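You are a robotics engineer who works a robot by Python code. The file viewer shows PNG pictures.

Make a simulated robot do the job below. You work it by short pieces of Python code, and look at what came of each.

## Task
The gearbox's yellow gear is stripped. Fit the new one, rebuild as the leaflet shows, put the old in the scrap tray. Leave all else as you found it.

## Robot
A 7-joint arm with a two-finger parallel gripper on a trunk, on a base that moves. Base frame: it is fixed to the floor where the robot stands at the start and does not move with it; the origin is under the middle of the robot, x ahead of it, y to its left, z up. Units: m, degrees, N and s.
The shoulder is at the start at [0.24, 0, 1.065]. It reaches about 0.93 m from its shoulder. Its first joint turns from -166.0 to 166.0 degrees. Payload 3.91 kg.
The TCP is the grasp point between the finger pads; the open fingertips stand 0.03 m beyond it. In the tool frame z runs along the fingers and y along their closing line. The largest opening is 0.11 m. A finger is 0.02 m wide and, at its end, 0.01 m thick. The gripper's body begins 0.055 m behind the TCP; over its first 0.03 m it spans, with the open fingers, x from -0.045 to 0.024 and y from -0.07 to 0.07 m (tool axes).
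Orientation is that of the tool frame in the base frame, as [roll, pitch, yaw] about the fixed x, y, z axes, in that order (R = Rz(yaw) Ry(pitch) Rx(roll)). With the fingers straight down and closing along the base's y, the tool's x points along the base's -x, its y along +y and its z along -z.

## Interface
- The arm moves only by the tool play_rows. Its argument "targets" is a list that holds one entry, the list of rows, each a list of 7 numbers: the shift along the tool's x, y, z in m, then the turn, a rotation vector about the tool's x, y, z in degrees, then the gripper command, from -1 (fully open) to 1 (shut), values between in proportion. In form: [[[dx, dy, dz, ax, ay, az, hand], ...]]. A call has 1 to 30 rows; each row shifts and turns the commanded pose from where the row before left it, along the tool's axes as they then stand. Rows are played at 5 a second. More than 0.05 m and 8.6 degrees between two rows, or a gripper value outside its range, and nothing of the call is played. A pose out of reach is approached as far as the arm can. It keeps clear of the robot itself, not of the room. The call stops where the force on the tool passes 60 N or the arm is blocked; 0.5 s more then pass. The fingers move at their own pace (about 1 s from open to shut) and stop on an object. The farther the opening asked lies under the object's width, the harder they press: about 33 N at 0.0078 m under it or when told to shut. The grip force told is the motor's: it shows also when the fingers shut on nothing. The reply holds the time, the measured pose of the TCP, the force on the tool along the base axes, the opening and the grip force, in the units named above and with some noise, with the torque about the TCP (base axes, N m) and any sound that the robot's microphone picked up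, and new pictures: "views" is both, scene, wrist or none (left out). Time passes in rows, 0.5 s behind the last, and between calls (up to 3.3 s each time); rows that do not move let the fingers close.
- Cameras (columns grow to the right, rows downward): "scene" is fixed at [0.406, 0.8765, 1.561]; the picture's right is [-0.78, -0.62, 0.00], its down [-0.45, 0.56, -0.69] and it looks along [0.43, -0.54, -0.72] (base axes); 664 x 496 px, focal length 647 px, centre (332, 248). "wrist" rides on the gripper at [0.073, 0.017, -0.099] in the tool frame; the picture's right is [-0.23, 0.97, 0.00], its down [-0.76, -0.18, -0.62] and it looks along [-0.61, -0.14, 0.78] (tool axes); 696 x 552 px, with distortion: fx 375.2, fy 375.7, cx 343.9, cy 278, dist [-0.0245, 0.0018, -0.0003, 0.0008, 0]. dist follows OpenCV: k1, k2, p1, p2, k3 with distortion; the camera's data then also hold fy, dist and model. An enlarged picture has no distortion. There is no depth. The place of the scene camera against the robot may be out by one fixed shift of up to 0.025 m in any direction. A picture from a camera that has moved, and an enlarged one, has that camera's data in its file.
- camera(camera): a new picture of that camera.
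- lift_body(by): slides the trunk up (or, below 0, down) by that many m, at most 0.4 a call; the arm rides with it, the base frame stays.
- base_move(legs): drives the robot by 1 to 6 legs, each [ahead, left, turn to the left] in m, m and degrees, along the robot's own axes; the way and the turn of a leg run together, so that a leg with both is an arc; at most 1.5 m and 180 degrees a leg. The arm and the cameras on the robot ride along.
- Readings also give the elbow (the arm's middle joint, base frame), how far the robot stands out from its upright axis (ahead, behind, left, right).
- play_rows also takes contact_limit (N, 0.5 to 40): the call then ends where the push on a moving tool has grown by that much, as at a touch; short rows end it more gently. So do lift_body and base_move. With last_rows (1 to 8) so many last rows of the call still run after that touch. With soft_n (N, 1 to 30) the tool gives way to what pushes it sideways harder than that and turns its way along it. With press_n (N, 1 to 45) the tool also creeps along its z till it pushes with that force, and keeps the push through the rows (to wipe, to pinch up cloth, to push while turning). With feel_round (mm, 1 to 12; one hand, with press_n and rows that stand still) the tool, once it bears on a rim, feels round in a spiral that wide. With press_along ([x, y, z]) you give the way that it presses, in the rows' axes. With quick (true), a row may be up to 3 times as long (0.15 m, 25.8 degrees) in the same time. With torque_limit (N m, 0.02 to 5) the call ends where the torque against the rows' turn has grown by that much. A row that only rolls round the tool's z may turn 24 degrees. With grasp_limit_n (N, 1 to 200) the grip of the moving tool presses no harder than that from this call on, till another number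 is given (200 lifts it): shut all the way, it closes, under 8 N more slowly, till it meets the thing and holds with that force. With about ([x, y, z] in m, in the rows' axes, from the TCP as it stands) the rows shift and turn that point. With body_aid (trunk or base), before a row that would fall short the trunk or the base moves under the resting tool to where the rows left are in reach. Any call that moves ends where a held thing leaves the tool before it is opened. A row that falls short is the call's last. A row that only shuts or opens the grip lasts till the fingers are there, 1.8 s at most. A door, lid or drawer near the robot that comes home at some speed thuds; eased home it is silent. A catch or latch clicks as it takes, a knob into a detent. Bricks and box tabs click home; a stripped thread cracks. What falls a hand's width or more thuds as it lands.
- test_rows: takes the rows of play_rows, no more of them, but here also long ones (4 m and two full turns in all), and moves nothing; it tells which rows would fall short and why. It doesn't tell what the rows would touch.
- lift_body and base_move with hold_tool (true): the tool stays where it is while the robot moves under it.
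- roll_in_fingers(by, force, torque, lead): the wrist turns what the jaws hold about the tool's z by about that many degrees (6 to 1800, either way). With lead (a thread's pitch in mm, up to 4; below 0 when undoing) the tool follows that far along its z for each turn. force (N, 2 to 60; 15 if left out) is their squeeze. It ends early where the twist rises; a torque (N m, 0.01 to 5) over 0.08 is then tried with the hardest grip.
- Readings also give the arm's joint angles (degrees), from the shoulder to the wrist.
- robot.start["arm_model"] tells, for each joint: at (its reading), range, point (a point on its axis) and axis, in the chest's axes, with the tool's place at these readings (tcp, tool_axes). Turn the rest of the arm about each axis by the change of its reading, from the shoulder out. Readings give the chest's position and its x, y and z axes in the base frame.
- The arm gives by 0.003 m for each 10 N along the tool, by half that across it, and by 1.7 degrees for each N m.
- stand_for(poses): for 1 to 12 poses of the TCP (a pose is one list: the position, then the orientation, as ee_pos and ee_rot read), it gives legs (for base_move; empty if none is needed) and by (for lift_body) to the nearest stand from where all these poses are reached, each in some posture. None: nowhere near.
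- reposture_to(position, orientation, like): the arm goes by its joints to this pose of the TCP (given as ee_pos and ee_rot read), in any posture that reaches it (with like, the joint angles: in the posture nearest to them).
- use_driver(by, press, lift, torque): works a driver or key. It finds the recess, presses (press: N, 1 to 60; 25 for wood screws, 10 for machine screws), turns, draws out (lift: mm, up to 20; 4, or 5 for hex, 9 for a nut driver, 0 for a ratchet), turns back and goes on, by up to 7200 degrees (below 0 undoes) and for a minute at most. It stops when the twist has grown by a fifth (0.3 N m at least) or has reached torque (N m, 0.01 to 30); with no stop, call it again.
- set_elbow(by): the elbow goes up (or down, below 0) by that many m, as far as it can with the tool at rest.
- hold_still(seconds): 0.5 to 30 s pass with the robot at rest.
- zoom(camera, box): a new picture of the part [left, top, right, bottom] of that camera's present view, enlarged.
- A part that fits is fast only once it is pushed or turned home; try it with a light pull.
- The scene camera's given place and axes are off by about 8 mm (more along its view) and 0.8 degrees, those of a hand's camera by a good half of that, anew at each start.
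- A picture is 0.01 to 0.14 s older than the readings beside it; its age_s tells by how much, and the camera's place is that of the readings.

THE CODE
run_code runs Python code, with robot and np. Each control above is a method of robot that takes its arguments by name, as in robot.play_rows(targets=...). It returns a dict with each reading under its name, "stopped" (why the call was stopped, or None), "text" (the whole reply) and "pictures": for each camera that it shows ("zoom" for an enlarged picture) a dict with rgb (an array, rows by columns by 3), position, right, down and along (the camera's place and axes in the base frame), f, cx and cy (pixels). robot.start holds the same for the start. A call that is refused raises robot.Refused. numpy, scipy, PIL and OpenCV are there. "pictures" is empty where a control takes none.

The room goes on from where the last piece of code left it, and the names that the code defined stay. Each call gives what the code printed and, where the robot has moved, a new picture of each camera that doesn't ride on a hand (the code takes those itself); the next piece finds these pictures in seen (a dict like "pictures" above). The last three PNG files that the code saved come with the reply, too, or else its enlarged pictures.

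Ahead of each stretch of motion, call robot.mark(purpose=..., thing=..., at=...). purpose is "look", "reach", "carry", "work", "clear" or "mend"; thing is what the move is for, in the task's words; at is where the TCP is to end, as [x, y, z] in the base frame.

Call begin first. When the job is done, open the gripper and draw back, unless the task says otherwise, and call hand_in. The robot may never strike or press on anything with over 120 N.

Request:
begin()

```text
The code runs in /workdir/runs/start0.
time: 0.0
ee_pos: [0.42, 0.2481, 1.043]
ee_rot: [-180.0, 0.0, 180.0]
force: [-0.5, 0.4, 0.8]
ft_torque: [0.0, -0.02, 0.0]
finger_gap: 0.1101
grip_force: 0.1
joint angles: [-115.5, 89.5, 55.5, 132.2, 65.6, 115.2, 158.0]
elbow: [0.1111, 0.337, 1.0832]
trunk travel left (down, up): [-0.58, 0.102]
robot x, y, heading: [-0.0018, 0.0002, -0.0]
stands out: [0.468, 0.34, 0.407, 0.34]
chest position: [0.14, 0.0001, 1.0663]
chest axes: [[1.0, 0.0, 0.0], [0.0, 1.0, 0.0], [0.0, 0.0, 1.0]]
at 0 s; pictures: scene
```

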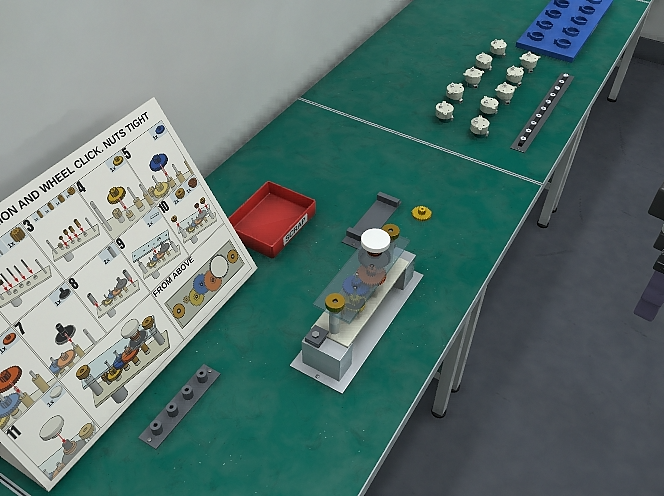

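```python
from PIL import Image
import cv2, json
print({k:(v if k not in('pictures',) else list(v.keys())) for k,v in robot.start.items()})
def save(p,name):
    Image.fromarray(np.asarray(p['rgb']).astype(np.uint8)).save(name)
def zoom(cam,box,name):
    r=robot.zoom(camera=cam,box=box); p=r['pictures']['zoom']; save(p,name); return p
z1=zoom('scene',[280,180,450,400],'z1.png')
z2=zoom('scene',[0,90,270,300],'z2.png')
z3=zoom('scene',[0,280,270,496],'z3.png')
print(z1['rgb'].shape, {k:v for k,v in z1.items() if k!='rgb'})
```

```text
{'stopped': None, 'text': 'time: 0.0\nee_pos: [0.42, 0.2481, 1.043]\nee_rot: [-180.0, 0.0, 180.0]\nforce: [-0.5, 0.4, 0.8]\nft_torque: [0.0, -0.02, 0.0]\nfinger_gap: 0.1101\ngrip_force: 0.1\njoint angles: [-115.5, 89.5, 55.5, 132.2, 65.6, 115.2, 158.0]\nelbow: [0.1111, 0.337, 1.0832]\ntrunk travel left (down, up): [-0.58, 0.102]\nrobot x, y, heading: [-0.0018, 0.0002, -0.0]\nstands out: [0.468, 0.34, 0.407, 0.34]\nchest position: [0.14, 0.0001, 1.0663]\nchest axes: [[1.0, 0.0, 0.0], [0.0, 1.0, 0.0], [0.0, 0.0, 1.0]]', 'time': 0.0, 'ee_pos': [0.42, 0.2481, 1.043], 'ee_rot': [-180.0, 0.0, 180.0], 'force': [-0.5, 0.4, 0.8], 'ft_torque': [0.0, -0.02, 0.0], 'finger_gap': 0.1101, 'grip_force': 0.1, 'joint angles': [-115.5, 89.5, 55.5, 132.2, 65.6, 115.2, 158.0], 'elbow': [0.1111, 0.337, 1.0832], 'trunk travel left (down, up)': [-0.58, 0.102], 'robot x, y, heading': [-0.0018, 0.0002, -0.0], 'stands out': [0.468, 0.34, 0.407, 0.34], 'chest position': [0.14, 0.0001, 1.0663], 'chest axes': [[1.0, 0.0, 0.0], [0.0, 1.0, 0.0], [0.0, 0.0, 1.0]], 'pictures': ['scene', 'wrist'], 'arm_model': {'at': [-115.54, 89.53, 55.5, 132.18, 65.58, 115.16, 157.97], 'range': [[-164.0, 164.0], [-66.0, 124.0], [-147.0, 147.0], [2.0, 147.0], [-164.0, 164.0], [-115.0, 115.0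], [-172.0, 172.0]], 'point': [[0.1, 0.0, 0.1], [0.1, 0.0, 0.0], [0.0534, 0.0974, -0.0009], [-0.0291, 0.3375, 0.017], [0.0739, 0.3305, 0.0792], [0.2793, 0.2474, 0.1833], [0.2793, 0.2474, 0.1133]], 'axis': [[0.0, 0.0, -1.0], [0.9023, 0.4312, 0.0], [-0.4312, 0.9022, -0.0082], [0.514, 0.2382, -0.8241], [0.839, -0.3394, 0.4252], [0.375, 0.927, 0.0], [0.0001, 0.0, -1.0]], 'slides': [False, False, False, False, False, False, False], 'tcp': [0.2793, 0.2474, -0.0217], 'tool_axes': [[-1.0, -0.0001, -0.0001], [-0.0001, 1.0, 0.0], [0.0001, 0.0, -1.0]]}}
(496, 664, 3) {'position': array([0.406 , 0.8765, 1.561 ]), 'right': array([-0.7819, -0.6234,  0.    ]), 'down': array([-0.4484,  0.5624, -0.6947]), 'along': array([ 0.4331, -0.5432, -0.7193]), 'f': 1458.6, 'cx': 257.6, 'cy': 153.3, 'age_s': 0.099}
at 0 s; pictures: z1.png, z2.png, z3.png
```

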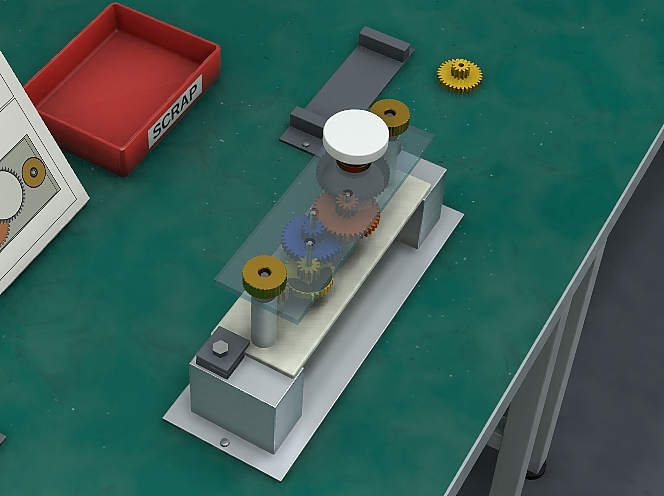

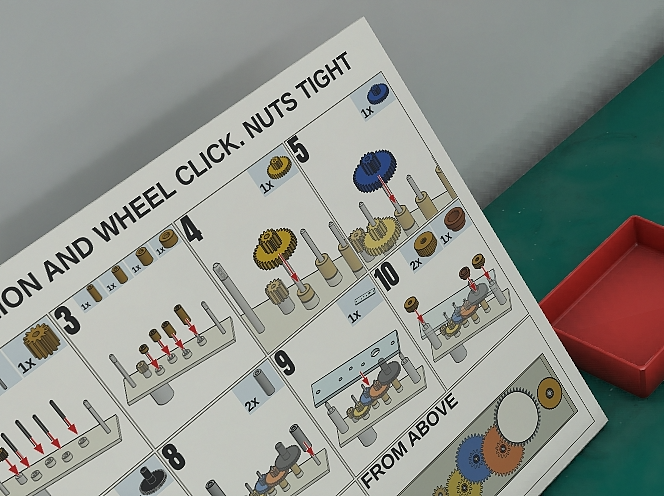

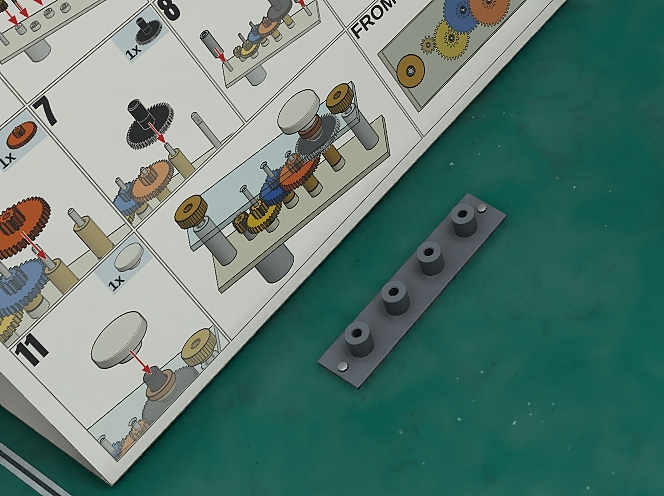

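```python
w=robot.camera(camera='wrist')['pictures']['wrist']; save(w,'w.png'); print({k:v for k,v in w.items() if k!='rgb'})
z1=zoom('scene',[300,215,425,309],'z1.png')
z2=zoom('scene',[290,270,415,364],'z2.png')
```

```text
{'position': array([0.3455, 0.2652, 1.1412]), 'right': array([ 2.275e-01,  9.738e-01, -9.000e-04]), 'down': array([ 0.7614, -0.1773,  0.6235]), 'along': array([ 0.6071, -0.1426, -0.7818]), 'f': 375.2, 'cx': 343.9, 'cy': 278.0, 'fy': 375.7, 'dist': array([-0.0245,  0.0018, -0.0003,  0.0008,  0.    ]), 'model': 'radial', 'age_s': 0.108}
at 0 s; pictures: w.png, z1.png, z2.png
```

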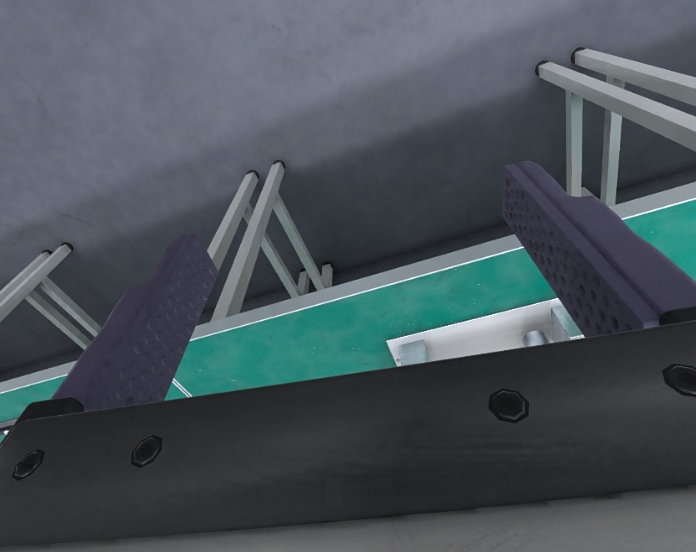

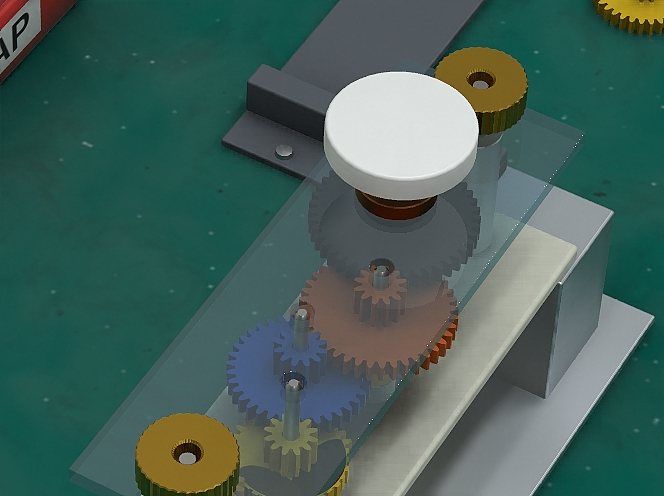

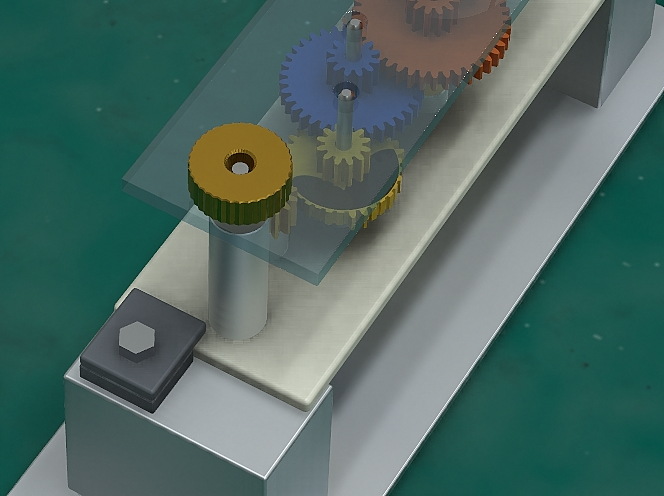

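```python
z1=zoom('scene',[110,170,230,260],'z1.png')
z2=zoom('scene',[50,300,180,400],'z2.png')
z3=zoom('scene',[0,380,130,480],'z3.png')
```

```text
at 0 s; pictures: z1.png, z2.png, z3.png
```

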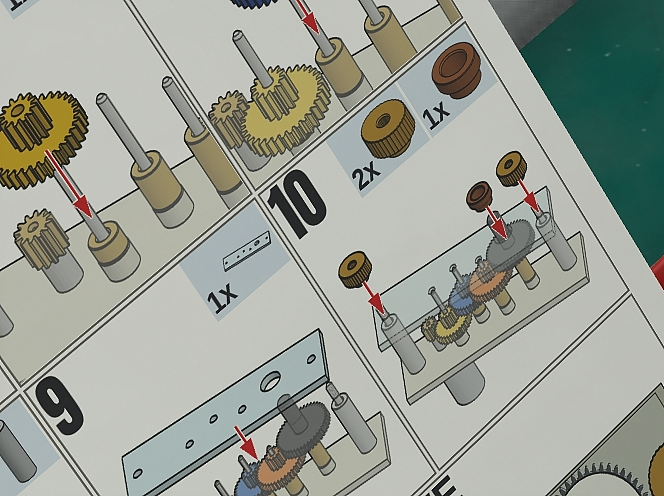

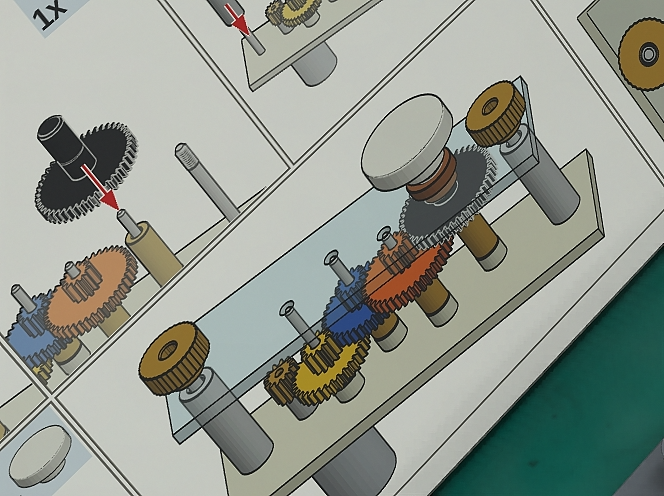

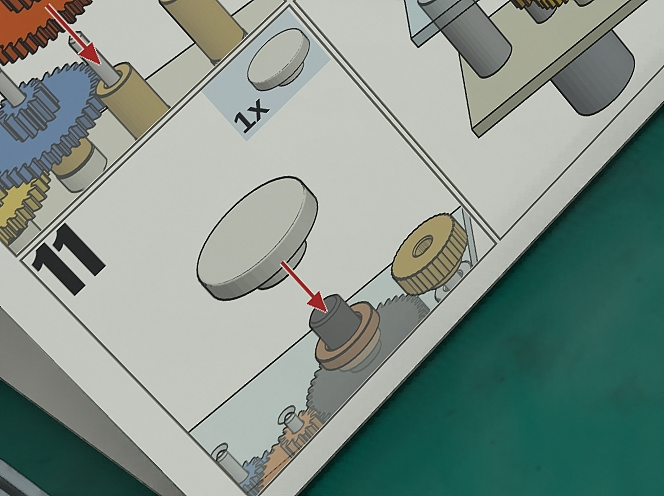

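```python
z1=zoom('scene',[70,120,200,225],'z1.png')
z2=zoom('scene',[0,280,130,400],'z2.png')
z3=zoom('scene',[140,230,260,330],'z3.png')
```

```text
at 0 s; pictures: z1.png, z2.png, z3.png
```

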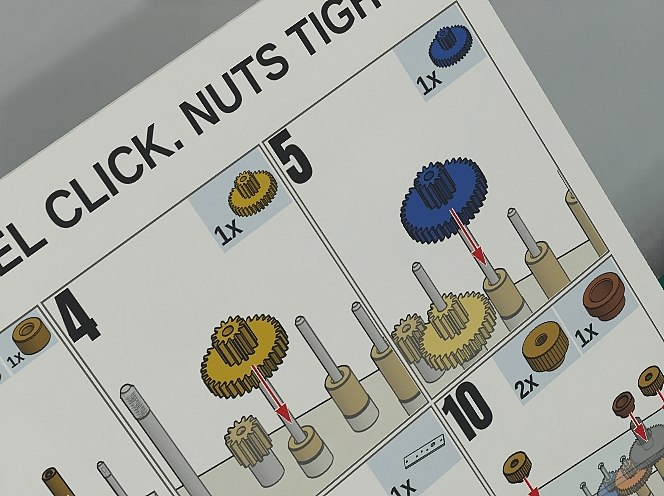

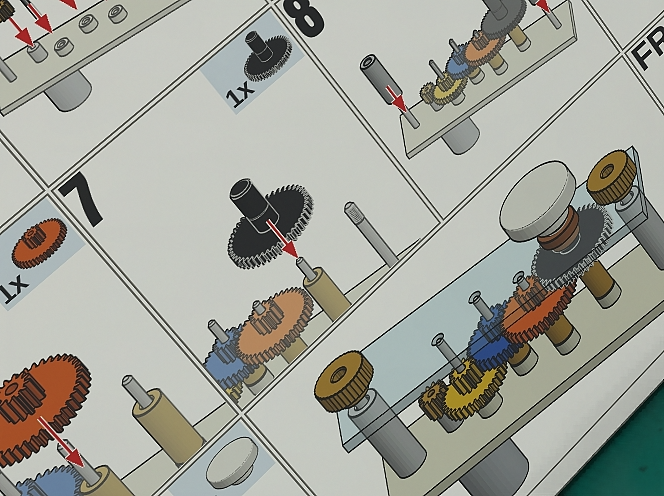

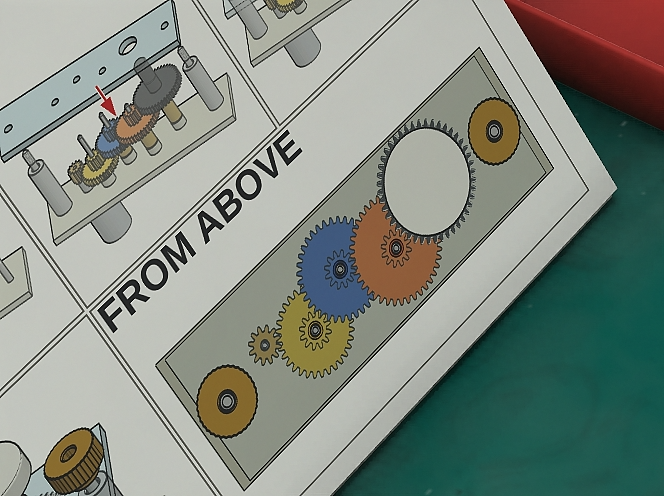

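```python
z1=zoom('scene',[335,175,445,258],'z1.png')
z2=zoom('scene',[120,360,240,450],'z2.png')
z3=zoom('scene',[0,180,150,320],'z3.png')
```

```text
at 0 s; pictures: z1.png, z2.png, z3.png
```

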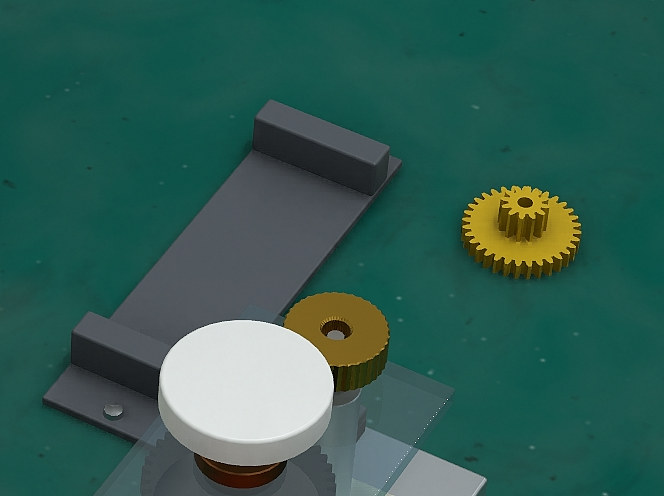

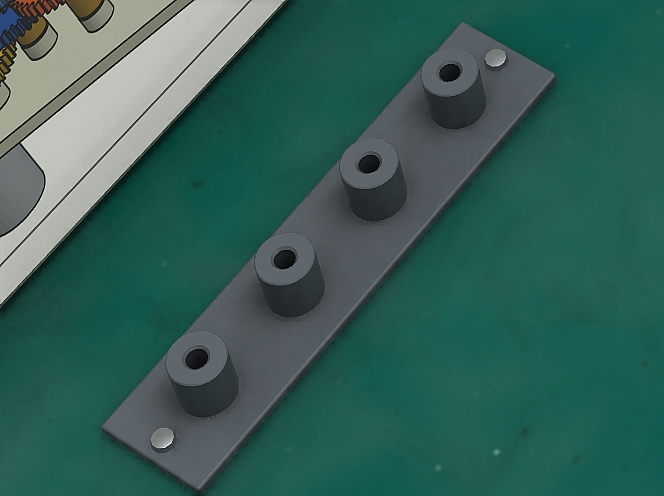

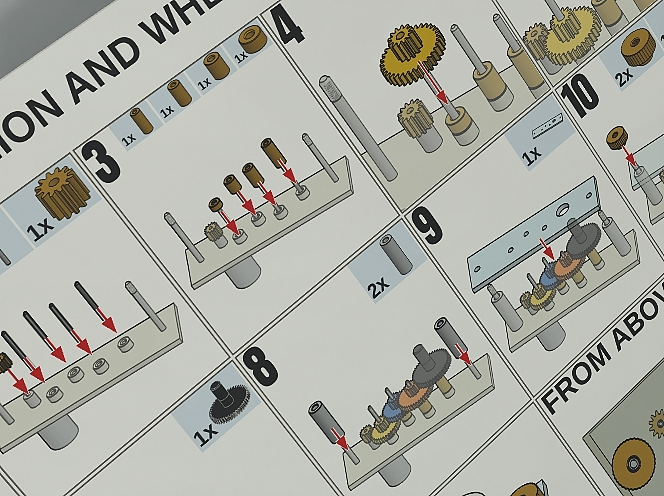

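```python
from scipy.spatial.transform import Rotation as Rot
S0=robot.start['pictures']['scene']; W0=w
print({k:v for k,v in S0.items() if k!='rgb'})
def ray(p,u,v):
    fx=p['f']; fy=p.get('fy',fx)
    if 'dist' in p and p.get('dist') is not None:
        K=np.array([[fx,0,p['cx']],[0,fy,p['cy']],[0,0,1]])
        x,y=cv2.undistortPoints(np.array([[[u,v]]],float),K,np.array(p['dist'],float))[0,0]
    else: x,y=(u-p['cx'])/fx,(v-p['cy'])/fy
    d=np.array(p['right'])*x+np.array(p['down'])*y+np.array(p['along'])
    return np.array(p['position'],float),d/np.linalg.norm(d)
def onz(p,u,v,z):
    o,d=ray(p,u,v); return o+d*(z-o[2])/d[2]
def tri(rs):
    A=np.zeros((3,3));b=np.zeros(3)
    for o,d in rs:
        M=np.eye(3)-np.outer(d,d);A+=M;b+=M@o
    X=np.linalg.solve(A,b)
    return X,[float(np.linalg.norm(np.cross(X-o,d))) for o,d in rs]
np.set_printoptions(precision=4,suppress=True)
print(tri([ray(S0,422,275),ray(W0,387,341)]))
zw=zoom('wrist',[360,250,600,430],'z1.png')
print({k:v for k,v in zw.items() if k!='rgb'})
```

```text
{'position': array([0.406 , 0.8765, 1.561 ]), 'right': array([-0.7819, -0.6234,  0.    ]), 'down': array([-0.4484,  0.5624, -0.6947]), 'along': array([ 0.4331, -0.5432, -0.7193]), 'f': 647.0, 'cx': 332.0, 'cy': 248.0, 'age_s': 0.099}
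(array([0.7297, 0.2396, 0.7881]), [0.009928723733734168, 0.00992872373373386])
{'position': array([0.3455, 0.2652, 1.1412]), 'right': array([ 0.2275,  0.9738, -0.0009]), 'down': array([ 0.7614, -0.1773,  0.6235]), 'along': array([ 0.6071, -0.1426, -0.7818]), 'f': 1072.7, 'cx': -46.2, 'cy': 94.6, 'age_s': 0.108}
at 0 s; pictures: z1.png
```

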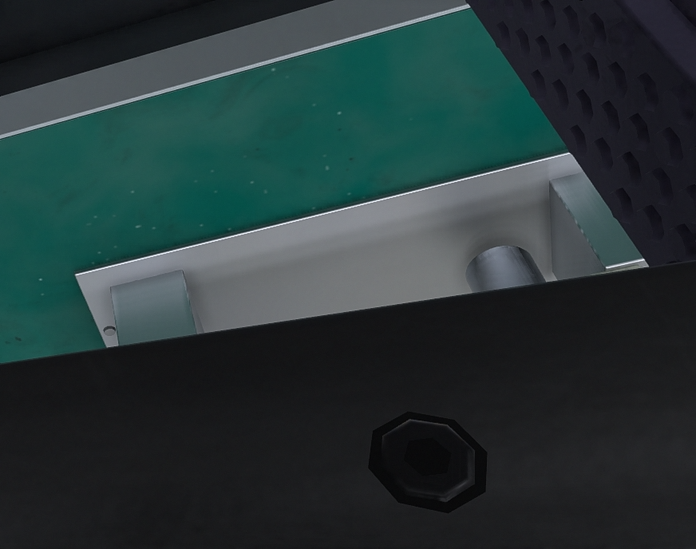

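```python
for z in (0.76,0.79):
  print('z',z)
  for n,(u,v) in dict(plateFR=(422,275),plateNR=(342,394),plateNL=(291,365),newgear=(421,214),rest1=(342,242),rest2=(401,201),tray=(272,225),rack1=(156,428),rack4=(202,376),edge1=(360,495),edge2=(545,183),leaf1=(257,268),leaf2=(46,491)).items():
    print(n,onz(S0,u,v,z))
  print('wrist edge',onz(W0,220,332,z),onz(W0,510,252,z))
  for n,(u,v,h) in dict(wheel=(375,238,.13),nutN=(335,301,.115),nutF=(390,229,.115)).items():
    print(n,onz(S0,u,v,z+h))
```

```text
z 0.76
plateFR [0.7332 0.2273 0.76  ]
plateNR [0.6984 0.4871 0.76  ]
plateNL [0.7867 0.4954 0.76  ]
newgear [0.8155 0.104  0.76  ]
rest1 [0.8837 0.2494 0.76  ]
rest2 [0.8638 0.0974 0.76  ]
tray [1.0074 0.2937 0.76  ]
rack1 [0.8633 0.6859 0.76  ]
rack4 [0.8749 0.5898 0.76  ]
edge1 [0.5916 0.5873 0.76  ]
edge2 [ 0.6782 -0.1162  0.76  ]
leaf1 [0.9573 0.3861 0.76  ]
leaf2 [0.9047 0.8304 0.76  ]
wrist edge [ 0.6992 -0.0055  0.76  ] [0.6481 0.4049 0.76  ]
wheel [0.7735 0.3146 0.89  ]
nutN [0.7531 0.4346 0.875 ]
nutF [0.7752 0.2723 0.875 ]
z 0.79
plateFR [0.7209 0.2516 0.79  ]
plateNR [0.6875 0.5017 0.79  ]
plateNL [0.7724 0.5097 0.79  ]
newgear [0.8002 0.1329 0.79  ]
rest1 [0.8659 0.2729 0.79  ]
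rest2 [0.8467 0.1266 0.79  ]
tray [0.9849 0.3155 0.79  ]
rack1 [0.8462 0.693  0.79  ]
rack4 [0.8573 0.6005 0.79  ]
edge1 [0.5846 0.5981 0.79  ]
edge2 [ 0.668 -0.079  0.79 ]
leaf1 [0.9367 0.4044 0.79  ]
leaf2 [0.8861 0.8321 0.79  ]
wrist edge [0.6713 0.0158 0.79  ] [0.6243 0.3939 0.79  ]
wheel [0.7571 0.3398 0.92  ]
nutN [0.7379 0.4539 0.905 ]
nutF [0.7591 0.2987 0.905 ]
at 0 s; pictures: none, as the robot has not moved
```

```python
for i in range(3):
    r=robot.camera(camera='wrist'); print({k:v for k,v in r.items() if k!='pictures'}); print({k:v for k,v in r['pictures']['wrist'].items() if k in('position','right','along')})
def Rdown(psi):
    # psi: heading (deg) of tool x in base frame, fingers straight down
    c,s=np.cos(np.radians(psi)),np.sin(np.radians(psi))
    return np.array([[c,s,0],[s,-c,0],[0,0,-1.]])
def rpy(R): return Rot.from_matrix(R).as_euler('xyz',degrees=True)
print(rpy(Rdown(180)),rpy(Rdown(-82)))
o=list(rpy(Rdown(-82)))
print(robot.stand_for(poses=[[0.75,0.45,0.95]+o,[0.77,0.28,1.0]+o,[0.81,0.11,0.81]+o,[1.0,0.3,0.83]+o,[0.75,0.63,0.81]+o,[0.87,0.55,0.81]+o]))
```

```text
{'stopped': None, 'text': 'taken', 'taken': ''}
{'position': array([0.3455, 0.2652, 1.1412]), 'right': array([ 0.2275,  0.9738, -0.0009]), 'along': array([ 0.6071, -0.1426, -0.7818])}
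{'stopped': None, 'text': 'taken', 'taken': ''}
{'position': array([0.3455, 0.2652, 1.1412]), 'right': array([ 0.2275,  0.9738, -0.0009]), 'along': array([ 0.6071, -0.1426, -0.7818])}
{'stopped': None, 'text': 'taken', 'taken': ''}
{'position': array([0.3455, 0.2652, 1.1412]), 'right': array([ 0.2275,  0.9738, -0.0009]), 'along': array([ 0.6071, -0.1426, -0.7818])}
[180.   0. 180.] [180.   0. -82.]
{'stopped': None, 'text': 'legs: [[0.225, 0.15, 0.0]]\nby: 0.0', 'legs': [[0.225, 0.15, 0.0]], 'by': 0.0, 'pictures': {}}
at 0 s; pictures: scene
```

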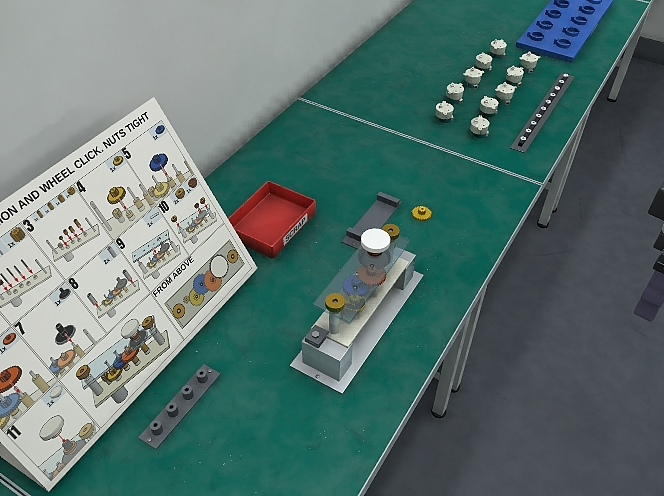

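```python
PICS={}
LAST={'r':robot.start}
def keep(r):
    LAST['r']=r; return r
def pose():
    r=LAST['r']; return np.array(r['ee_pos'],float),Rot.from_euler('xyz',r['ee_rot'],degrees=True).as_matrix()
def shot(name,box=None,cam='wrist',fn=None):
    if box is None: p=robot.camera(camera=cam)['pictures'][cam]
    else: p=robot.zoom(camera=cam,box=[int(round(b)) for b in box])['pictures']['zoom']
    p=dict(p); p['cam']=cam; p['tcp'],p['R']=pose(); PICS[name]=p
    if fn is not False: save(p,fn or name+'.png')
    return p
PICS['w0']=dict(W0,cam='wrist',tcp=pose()[0],R=pose()[1]); PICS['w0z']=dict(zw,cam='wrist',tcp=pose()[0],R=pose()[1])
shot('s_box',[280,180,450,400],'scene',False); shot('s_a',[300,215,425,309],'scene',False); shot('s_b',[290,270,415,364],'scene',False); shot('s_c',[335,175,445,258],'scene',False)
robot.mark(purpose='reach',thing='gearbox wheel',at=[0.64,0.40,1.043])
r=keep(robot.base_move(legs=[[0.22,0.15,0]])); print(r['text'])
p=shot('w1'); print(p['position'])
```

```text
time: 2.2
ee_pos: [0.6389, 0.3982, 1.0435]
ee_rot: [-180.0, 0.0, 179.7]
force: [0.2, 0.0, 0.4]
ft_torque: [0.01, 0.02, 0.02]
finger_gap: 0.1101
grip_force: 0.1
joint angles: [-115.5, 89.5, 55.5, 132.2, 65.6, 115.2, 158.0]
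elbow: [0.3302, 0.4897, 1.0802]
trunk travel left (down, up): [-0.58, 0.102]
robot x, y, heading: [0.2203, 0.1507, -0.3]
stands out: [0.468, 0.34, 0.407, 0.34]
chest position: [0.3577, 0.1519, 1.0653]
chest axes: [[1.0, -0.0049, -0.0001], [0.0049, 1.0, -0.0001], [0.0001, 0.0001, 1.0]]
[0.566  0.4145 1.1412]
at 2 s; pictures: scene, w1.png
```

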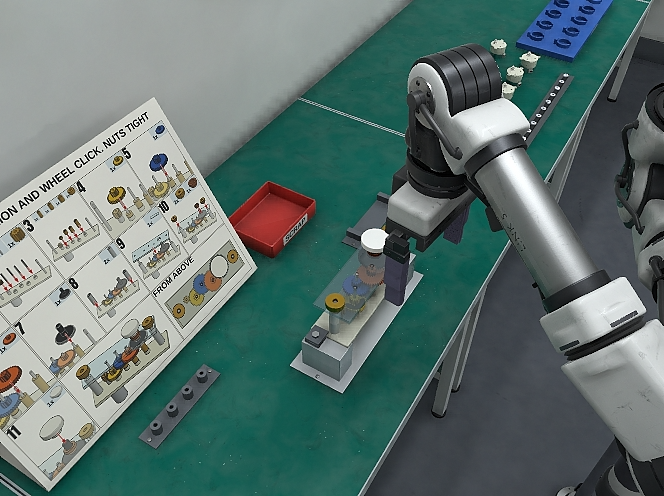

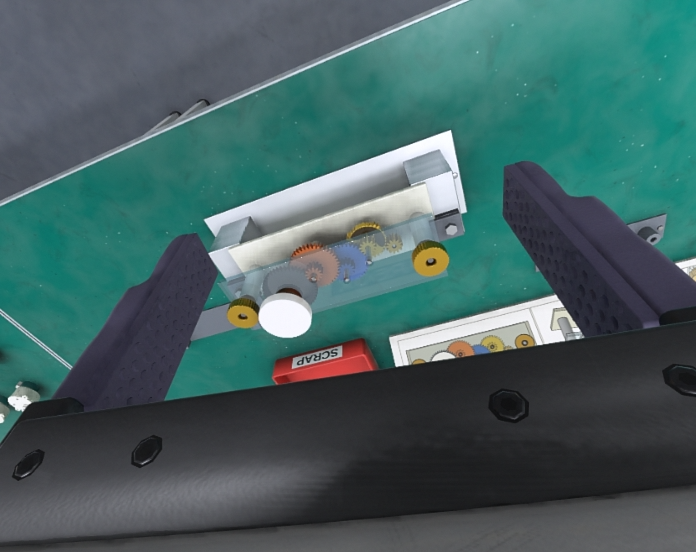

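```python
a=shot('w1a',[195,205,370,344]); b=shot('w1b',[320,160,480,287]); c=shot('w1c',[180,110,490,356])
for p in (a,b,c): print(p['f'],p['cx'],p['cy'],p['rgb'].shape,p['position'],p['right'],p['along'])
```

```text
1476.6 591.3 288.2 (549, 696, 3) [0.566  0.4145 1.1412] [ 0.231   0.973  -0.0007] [ 0.6072 -0.1449 -0.7812]
1617.8 105.0 510.2 (549, 696, 3) [0.566  0.4145 1.1412] [ 0.231   0.973  -0.0007] [ 0.6072 -0.1449 -0.7812]
831.1 368.5 375.2 (549, 696, 3) [0.566  0.4145 1.1412] [ 0.231   0.973  -0.0007] [ 0.6072 -0.1449 -0.7812]
at 2 s; pictures: w1a.png, w1b.png, w1c.png
```

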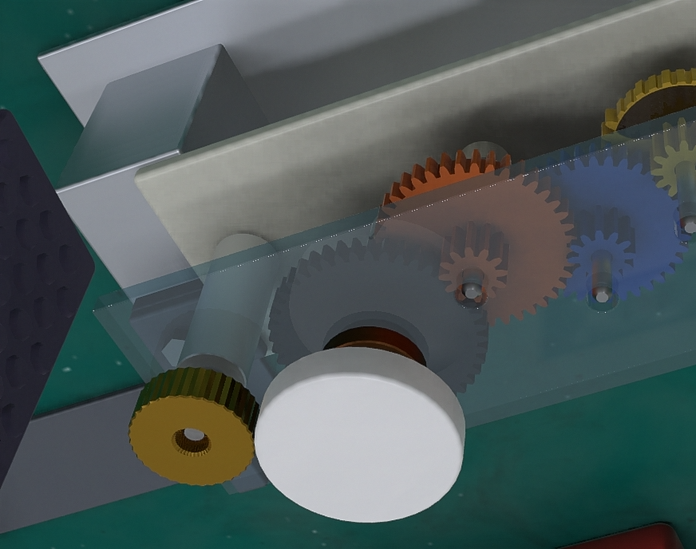

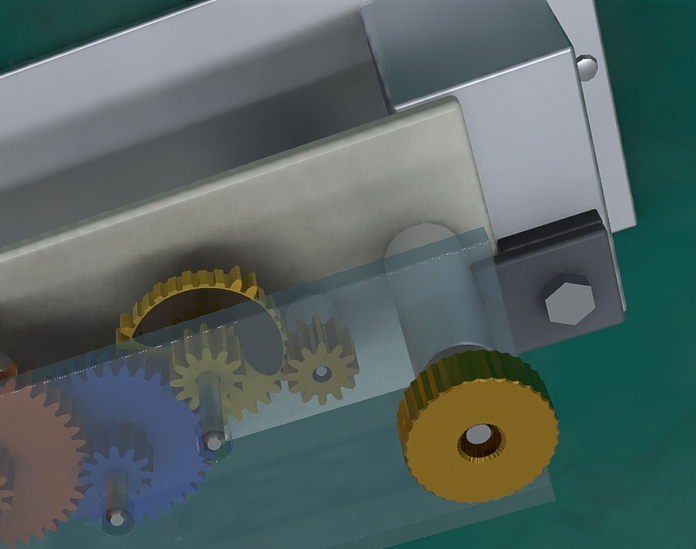

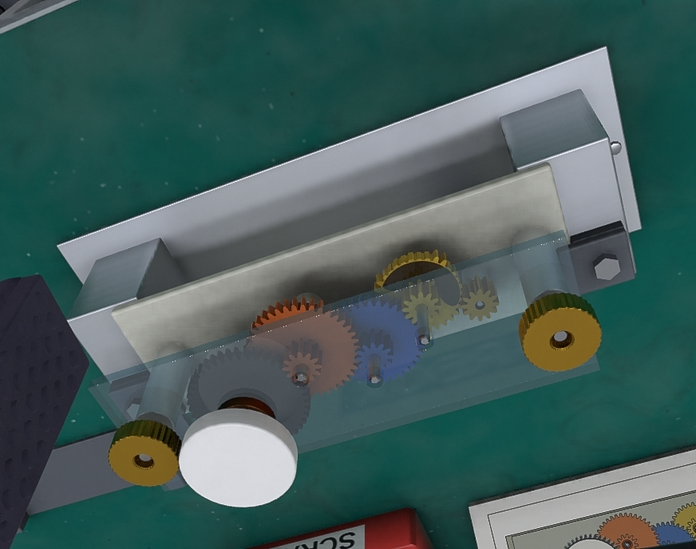

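```python
from scipy.optimize import least_squares
OBS={
 'plateFR':{'w0z':(76,273),'w1a':(38,57),'s_a':(654,316)},
 'plateNR':{'w1c':(606,46),'s_box':(281,480)},
 'plateNL':{'w1b':(636,225),'s_box':(163,418)},
 'studN':{'w1b':(479,433),'s_b':(240,169)},
 'studF':{'w1a':(194,433),'s_a':(481,86)},
 'shY':{'w1b':(214,442),'s_b':(346,94)},
 'shB':{'w1b':(117,519),'s_b':(356,23)},
 'shO':{'w1a':(471,292),'s_a':(382,269)},
 'hexN':{'w1b':(570,303),'s_b':(137,337)},
 'blkF':{'w0z':(183,271),'w1a':(220,44),'s_a':(546,398)},
 'blkNtop':{'w1b':(572,48),'s_b':(266,478)},
}
def corr(p,th=None):
    th=TH if th is None else th
    q=dict(p); C=np.array([p['right'],p['down'],p['along']],float).T
    if p['cam']=='wrist':
        C2=C@Rot.from_rotvec(th[3:6]).as_matrix(); q['position']=np.array(p['position'])+C@th[0:3]
    else:
        C2=C@Rot.from_rotvec(th[9:12]).as_matrix(); q['position']=np.array(p['position'])+th[6:9]
    q['right'],q['down'],q['along']=C2.T; return q
def proj(p,X):
    X=np.atleast_2d(X)-p['position']; z=X@p['along']; x=X@p['right']/z; y=X@p['down']/z
    if p.get('dist') is not None:
        k1,k2,p1,p2,k3=p['dist']; r2=x*x+y*y; f=1+k1*r2+k2*r2*r2+k3*r2**3
        x,y=x*f+2*p1*x*y+p2*(r2+2*x*x),y*f+p1*(r2+2*y*y)+2*p2*x*y
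    return np.stack([p['f']*x+p['cx'],p.get('fy',p['f'])*y+p['cy']],-1)
TH=np.zeros(12); PT={}
def bundle(verbose=True):
    global TH
    names=[n for n in OBS if len(OBS[n])>1]
    X0=[tri([ray(corr(PICS[k]),*uv) for k,uv in OBS[n].items()])[0] for n in names]
    sig=np.array([.003]*3+[np.radians(.35)]*3+[.015]*3+[np.radians(.6)]*3)
    def res(v,rep=False):
        th=v[:12]; out=[th/sig]; cache={}
        for i,n in enumerate(names):
            X=v[12+3*i:15+3*i]; l=[]
            for k,uv in OBS[n].items():
                if k not in cache: cache[k]=corr(PICS[k],th)
                q=cache[k]; d=np.linalg.norm(X-q['position'])
                e=(proj(q,X)[0]-uv)*d/q['f']; s=np.hypot(1.0*d/q['f'],0.0003); out.append(e/s); l.append((k,round(float(np.linalg.norm(e))*1000,2)))
            if rep: print(n,X,l)
        return np.concatenate(out)
    s=least_squares(res,np.concatenate([TH]+X0),x_scale=0.001,loss='soft_l1',f_scale=2.0)
    TH=s.x[:12]
    for i,n in enumerate(names): PT[n]=s.x[12+3*i:15+3*i]
    if verbose: res(s.x,True)
    cov=np.linalg.inv(s.jac.T@s.jac); sd=np.sqrt(np.diag(cov))
    print('wrist t mm',TH[:3]*1e3,'r deg',np.degrees(TH[3:6]),'sd',sd[:3]*1e3,np.degrees(sd[3:6])); print('scene',TH[6:9]*1e3,np.degrees(TH[9:]))
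bundle()
```

```text
plateFR [0.7157 0.2348 0.8114] [('w0z', 0.43), ('w1a', 0.1), ('s_a', 0.22)]
plateNR [0.6855 0.4808 0.8127] [('w1c', 0.08), ('s_box', 0.15)]
plateNL [0.7689 0.491  0.813 ] [('w1b', 0.06), ('s_box', 0.22)]
studN [0.7315 0.4384 0.9267] [('w1b', 0.04), ('s_b', 0.05)]
studF [0.7491 0.289  0.9276] [('w1a', 0.05), ('s_a', 0.06)]
shY [0.732  0.3948 0.9144] [('w1b', 0.01), ('s_b', 0.02)]
shB [0.744  0.3746 0.9152] [('w1b', 0.05), ('s_b', 0.06)]
shO [0.7371 0.3497 0.915 ] [('w1a', 0.09), ('s_a', 0.11)]
hexN [0.7441 0.4636 0.8759] [('w1b', 0.08), ('s_b', 0.1)]
blkF [0.7222 0.2823 0.8137] [('w0z', 0.24), ('w1a', 0.17), ('s_a', 0.25)]
blkNtop [0.6989 0.4696 0.8628] [('w1b', 0.11), ('s_b', 0.14)]
wrist t mm [ 0.6873 -0.2095 -0.1713] r deg [-0.016  -0.0752  0.3296] sd [3.004  2.9504 2.9526] [0.2911 0.3242 0.1652]
scene [  2.0735 -23.2068  -0.0101] [0.4452 0.1492 0.2676]
at 2 s; pictures: none, as the robot has not moved
```

```python
def T(**kw): 
    X,e=tri([ray(corr(PICS[k]),*uv) for k,uv in kw.items()]); return X,np.round(np.array(e)*1e3,2)
def Z(k,u,v,z): return onz(corr(PICS[k]),u,v,z)
print('wheel top',T(w1a=(359,448),s_a=(402,123)))
print('nutN top',T(w1b=(481,441),s_b=(240,162)))
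print('nutF top',T(w1a=(191,440),s_a=(481,79)))
print('cover corner NR',T(w1b=(493,243),s_b=(318,273)))
print('cover corner NL',T(w1b=(555,499),s_b=(122,181)))
print('cover corner FR',T(w1a=(93,310),s_a=(585,130)))
print('cream NR',T(w1b=(459,100),s_b=(311,404)))
print('motor pinion',T(w1b=(322,372),w1c=(480,304)))
PICS['s0']=dict(S0,cam='scene')
print('rest base',Z('s_c',43,400,.8125),Z('s_c',402,159,.8125))
print('rest ledge',[Z('s_c',u,v,.828) for u,v in [(269,100),(389,147),(374,167),(254,119),(89,312),(71,335)]])
print('new gear',Z('s_c',525,202,.826))
print('tray',[Z('s_box',u,v,.84) for u,v in [(116,3),(221,46),(124,150),(22,88)]])
print('leaf',Z('s0',257,268,.81),Z('s0',46,491,.81))
print('rack',Z('s0',156,428,.825),Z('s0',202,372,.825))
print('edge',Z('s0',360,495,.81),Z('s0',545,183,.81))
d=np.linalg.norm(T(w1a=(359,448),s_a=(402,123))[0]-corr(PICS['s_a'])['position']); print('mm/px',d/PICS['s_a']['f']*1e3, 154*d/PICS['s_a']['f'])
```

```text
wheel top (array([0.7499, 0.3251, 0.9405]), array([0.5, 0.5]))
nutN top (array([0.7316, 0.4382, 0.929 ]), array([0.16, 0.16]))
nutF top (array([0.7497, 0.2883, 0.9291]), array([0.11, 0.11]))
cover corner NR (array([0.7028, 0.4452, 0.9162]), array([0.18, 0.18]))
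cover corner NL (array([0.758 , 0.4514, 0.915 ]), array([0.19, 0.19]))
cover corner FR (array([0.7235, 0.2757, 0.9158]), array([0.38, 0.38]))
cream NR (array([0.7015, 0.4483, 0.868 ]), array([0.14, 0.14]))
motor pinion (array([0.5659, 0.4152, 1.1412]), array([0., 0.]))
rest base [0.8599 0.2568 0.8125] [0.8383 0.1135 0.8125]
rest ledge [array([0.8742, 0.1312, 0.828 ]), array([0.8352, 0.1268, 0.828 ]), array([0.8337, 0.1366, 0.828 ]), array([0.8727, 0.1407, 0.828 ]), array([0.8614, 0.2344, 0.828 ]), array([0.8598, 0.2446, 0.828 ])]
new gear [0.7929 0.1205 0.826 ]
tray [array([1.0331, 0.2387, 0.84  ]), array([0.9379, 0.2275, 0.84  ]), array([0.9218, 0.3535, 0.84  ]), array([1.0221, 0.3521, 0.84  ])]
leaf [0.9308 0.3835 0.81  ] [0.8818 0.8035 0.81  ]
rack [0.8337 0.6713 0.825 ] [0.8488 0.5779 0.825 ]
edge [0.5857 0.5764 0.81  ] [ 0.6651 -0.0906  0.81  ]
mm/px 0.2588553159724161 0.039863718659752086
at 2 s; pictures: none, as the robot has not moved
```

```python
for k in ('w0','w1'):
    p=PICS[k]; print(p['R'].T@(p['position']-p['tcp']),p['R'].T@p['along'],p['R'].T@p['right'])
PSI=-83.3
ST={'hand':-1.0}
def H(gap): return float(np.clip(1-2*gap/0.11,-1,1))
def rows_from(poses,hands,start=None):
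    p,R=start if start is not None else pose(); rows=[]
    for (q,Q),h in zip(poses,hands):
        rows.append([float(x) for x in list(R.T@(q-p))+list(Rot.from_matrix(R.T@Q).as_rotvec(degrees=True))+[h]]); p,R=q,Q
    return rows
def plan(pts,R1=None,hand=None,step=0.035,astep=7.5,rad=0.03,start=None,rwin=(0,1),hwin=(0,0.7),nmin=1):
    p0,R0=start if start is not None else pose()
    if R1 is None: R1=Rdown(PSI)
    P=[p0]+[np.array(q,float) for q in pts]; D=[P[0]]
    for i in range(1,len(P)-1):
        a,b,c=P[i-1],P[i],P[i+1]; la,lc=np.linalg.norm(a-b),np.linalg.norm(c-b); rr=min(rad,la*.5,lc*.5)
        s,e=b+(a-b)/la*rr,b+(c-b)/lc*rr
        D+=[(1-t)**2*s+2*t*(1-t)*b+t*t*e for t in np.linspace(0,1,12)]
    D=np.array(D+[P[-1]]); L=np.r_[0,np.cumsum(np.linalg.norm(np.diff(D,axis=0),axis=1))]
    rv=Rot.from_matrix(R0.T@R1).as_rotvec(); h0=ST['hand']; h1=h0 if hand is None else hand
    n=nmin
    while True:
        t=np.arange(0,n+1)/n; s=0.45*t+0.55*(3*t*t-2*t**3)
        sr=np.clip((s-rwin[0])/(rwin[1]-rwin[0]),0,1)
        if np.diff(s).max()*L[-1]<=step and np.diff(sr).max()*np.degrees(np.linalg.norm(rv))<=astep: break
        n+=1
    poses=[(np.array([np.interp(x*L[-1],L,D[:,j]) for j in range(3)]),R0@Rot.from_rotvec(rv*y).as_matrix()) for x,y in zip(s[1:],sr[1:])]
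    hands=[h0+(h1-h0)*float(np.clip((x-hwin[0])/(hwin[1]-hwin[0]),0,1)) for x in s[1:]]
    return rows_from(poses,hands,(p0,R0))
def brief(r):
    skip=('text','pictures','elbow','stands out','chest axes','chest position','robot x, y, heading','trunk travel left (down, up)')
    print({k:v for k,v in r.items() if k not in skip},'chest',r.get('chest position'))
def play(rows,quiet=False,**kw):
    for i in range(0,len(rows),30):
        r=keep(robot.play_rows(targets=[rows[i:i+30]],**kw)); ST['hand']=rows[min(i+30,len(rows))-1][6]
        if r['stopped']: break
    if not quiet: brief(r)
    return r
rows=plan([[0.750,0.325,1.005]],hand=H(0.062))
print(len(rows),robot.test_rows(targets=[rows])['text'])
```

```text
[ 0.0745  0.0171 -0.0982] [-0.6071 -0.1426  0.7818] [-0.2275  0.9738  0.0009]
[ 0.073   0.0159 -0.0977] [-0.608  -0.1417  0.7812] [-0.2259  0.9742  0.0007]
17 every row is in reach
at 2 s; pictures: scene
```

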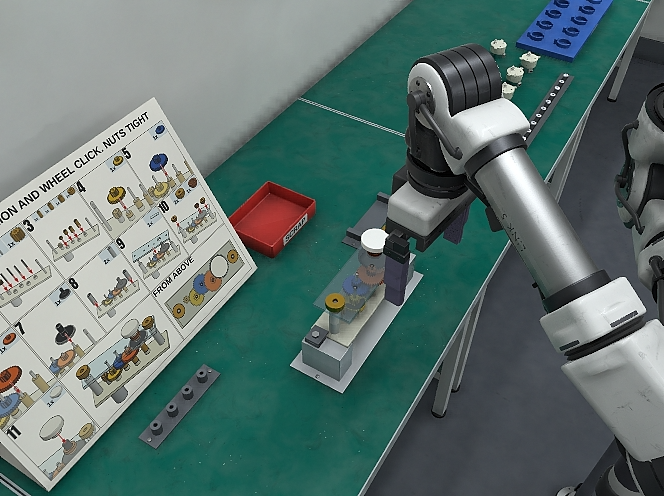

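```python
print({k:v for k,v in robot.start['pictures']['wrist'].items() if k!='rgb'})
robot.mark(purpose='reach',thing='white wheel',at=[0.750,0.325,0.959])
r=play(rows)
p=shot('w2'); print(p['position'],p['R'].T@(p['position']-p['tcp']),p['R'].T@p['along'],p['R'].T@p['right'])
print(proj(corr(p),np.array([[0.75,0.325,0.94],PT['studN'],PT['studF']])))
```

```text
{'position': array([0.3455, 0.2652, 1.1412]), 'right': array([ 0.2275,  0.9738, -0.0009]), 'down': array([ 0.7614, -0.1773,  0.6235]), 'along': array([ 0.6071, -0.1426, -0.7818]), 'f': 375.2, 'cx': 343.9, 'cy': 278.0, 'fy': 375.7, 'dist': array([-0.0245,  0.0018, -0.0003,  0.0008,  0.    ]), 'model': 'radial', 'age_s': 0.108}
{'stopped': None, 'time': 6.0, 'ee_pos': [0.7515, 0.3257, 1.0045], 'ee_rot': [179.9, 0.0, -83.1], 'force': [-0.9, 0.6, 0.4], 'ft_torque': [-0.02, -0.01, 0.01], 'finger_gap': 0.0629, 'grip_force': 0.1, 'joint angles': [-101.0, 109.1, 72.9, 129.6, 64.5, 90.5, 51.1], "joints allow a turn about the tool's z of": [130.0, -10.0]} chest [0.358, 0.1522, 1.0648]
[0.7427 0.2517 1.103 ] [ 0.0724  0.0178 -0.0985] [-0.6081 -0.1408  0.7813] [-0.2255  0.9743  0.0002]
[[343.0839 182.9188]
 [389.279  328.4789]
 [335.7389  92.8583]]
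at 6 s; pictures: scene, w2.png
```

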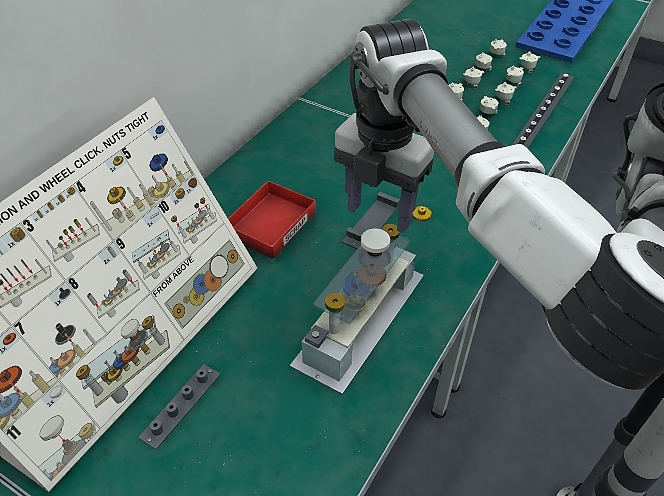

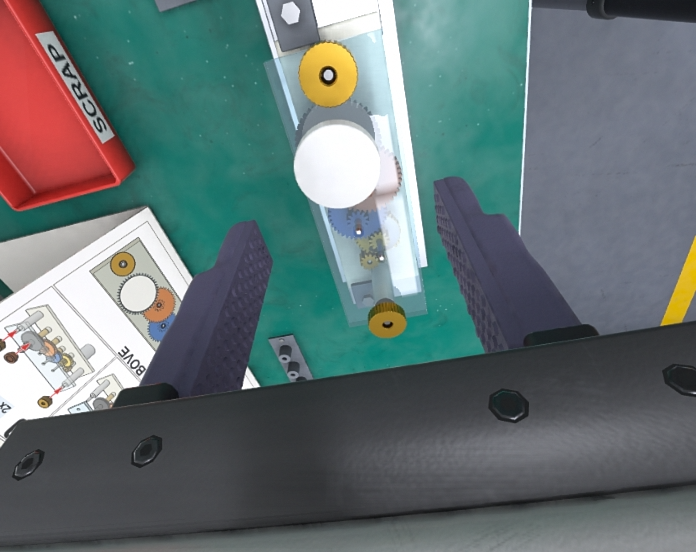

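```python
a=shot('w2a',[245,0,415,135]); b=shot('w2b',[265,105,425,232]); c=shot('w2c',[290,215,450,342])
```

```text
at 6 s; pictures: w2a.png, w2b.png, w2c.png
```

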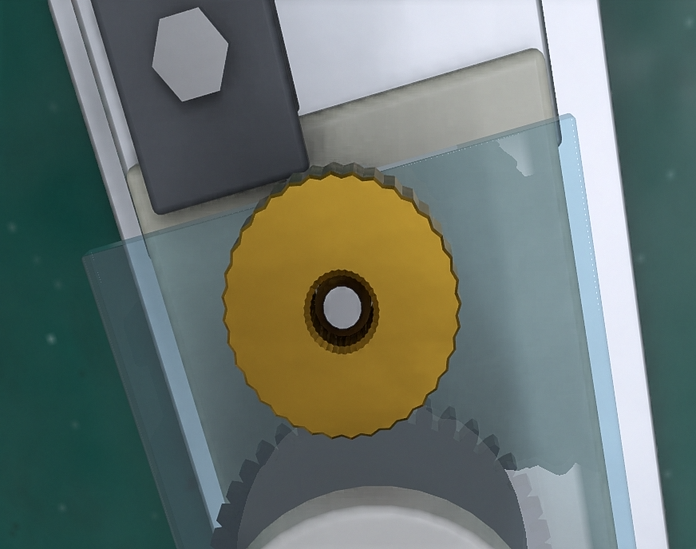

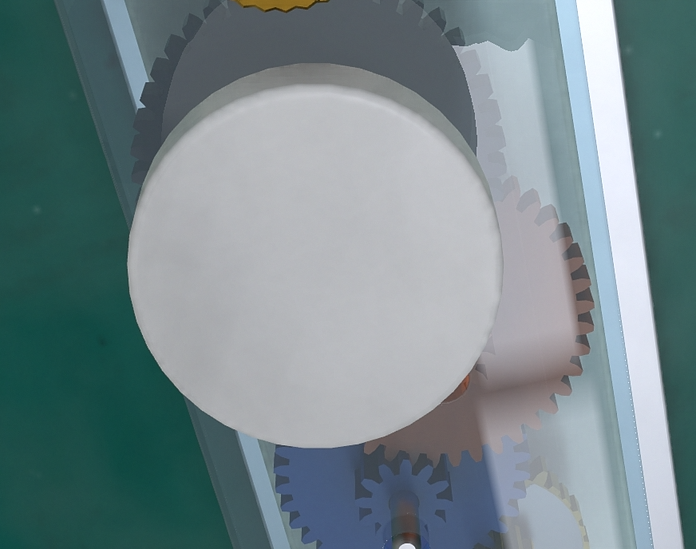

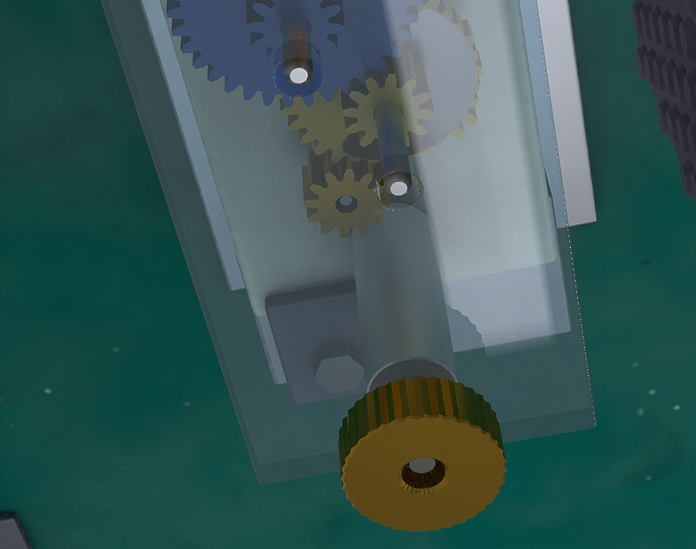

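```python
a=shot('s2',[325,165,445,255],'scene'); b=shot('w2d',[190,195,310,290]); c=shot('w2e',[410,160,530,255])
print(LAST['r']['text'])
```

```text
time: 6.0
ee_pos: [0.7515, 0.3257, 1.0045]
ee_rot: [179.9, 0.0, -83.1]
force: [-0.9, 0.6, 0.4]
ft_torque: [-0.02, -0.01, 0.01]
finger_gap: 0.0629
grip_force: 0.1
joint angles: [-101.0, 109.1, 72.9, 129.6, 64.5, 90.5, 51.1]
elbow: [0.429, 0.4881, 1.1906]
joints allow a turn about the tool's z of: [130.0, -10.0]
trunk travel left (down, up): [-0.58, 0.102]
robot x, y, heading: [0.2207, 0.151, -0.3]
stands out: [0.591, 0.34, 0.414, 0.34]
chest position: [0.358, 0.1522, 1.0648]
chest axes: [[1.0, -0.0049, 0.0], [0.0049, 1.0, 0.0], [0.0, 0.0, 1.0]]
at 6 s; pictures: s2.png, w2d.png, w2e.png
```

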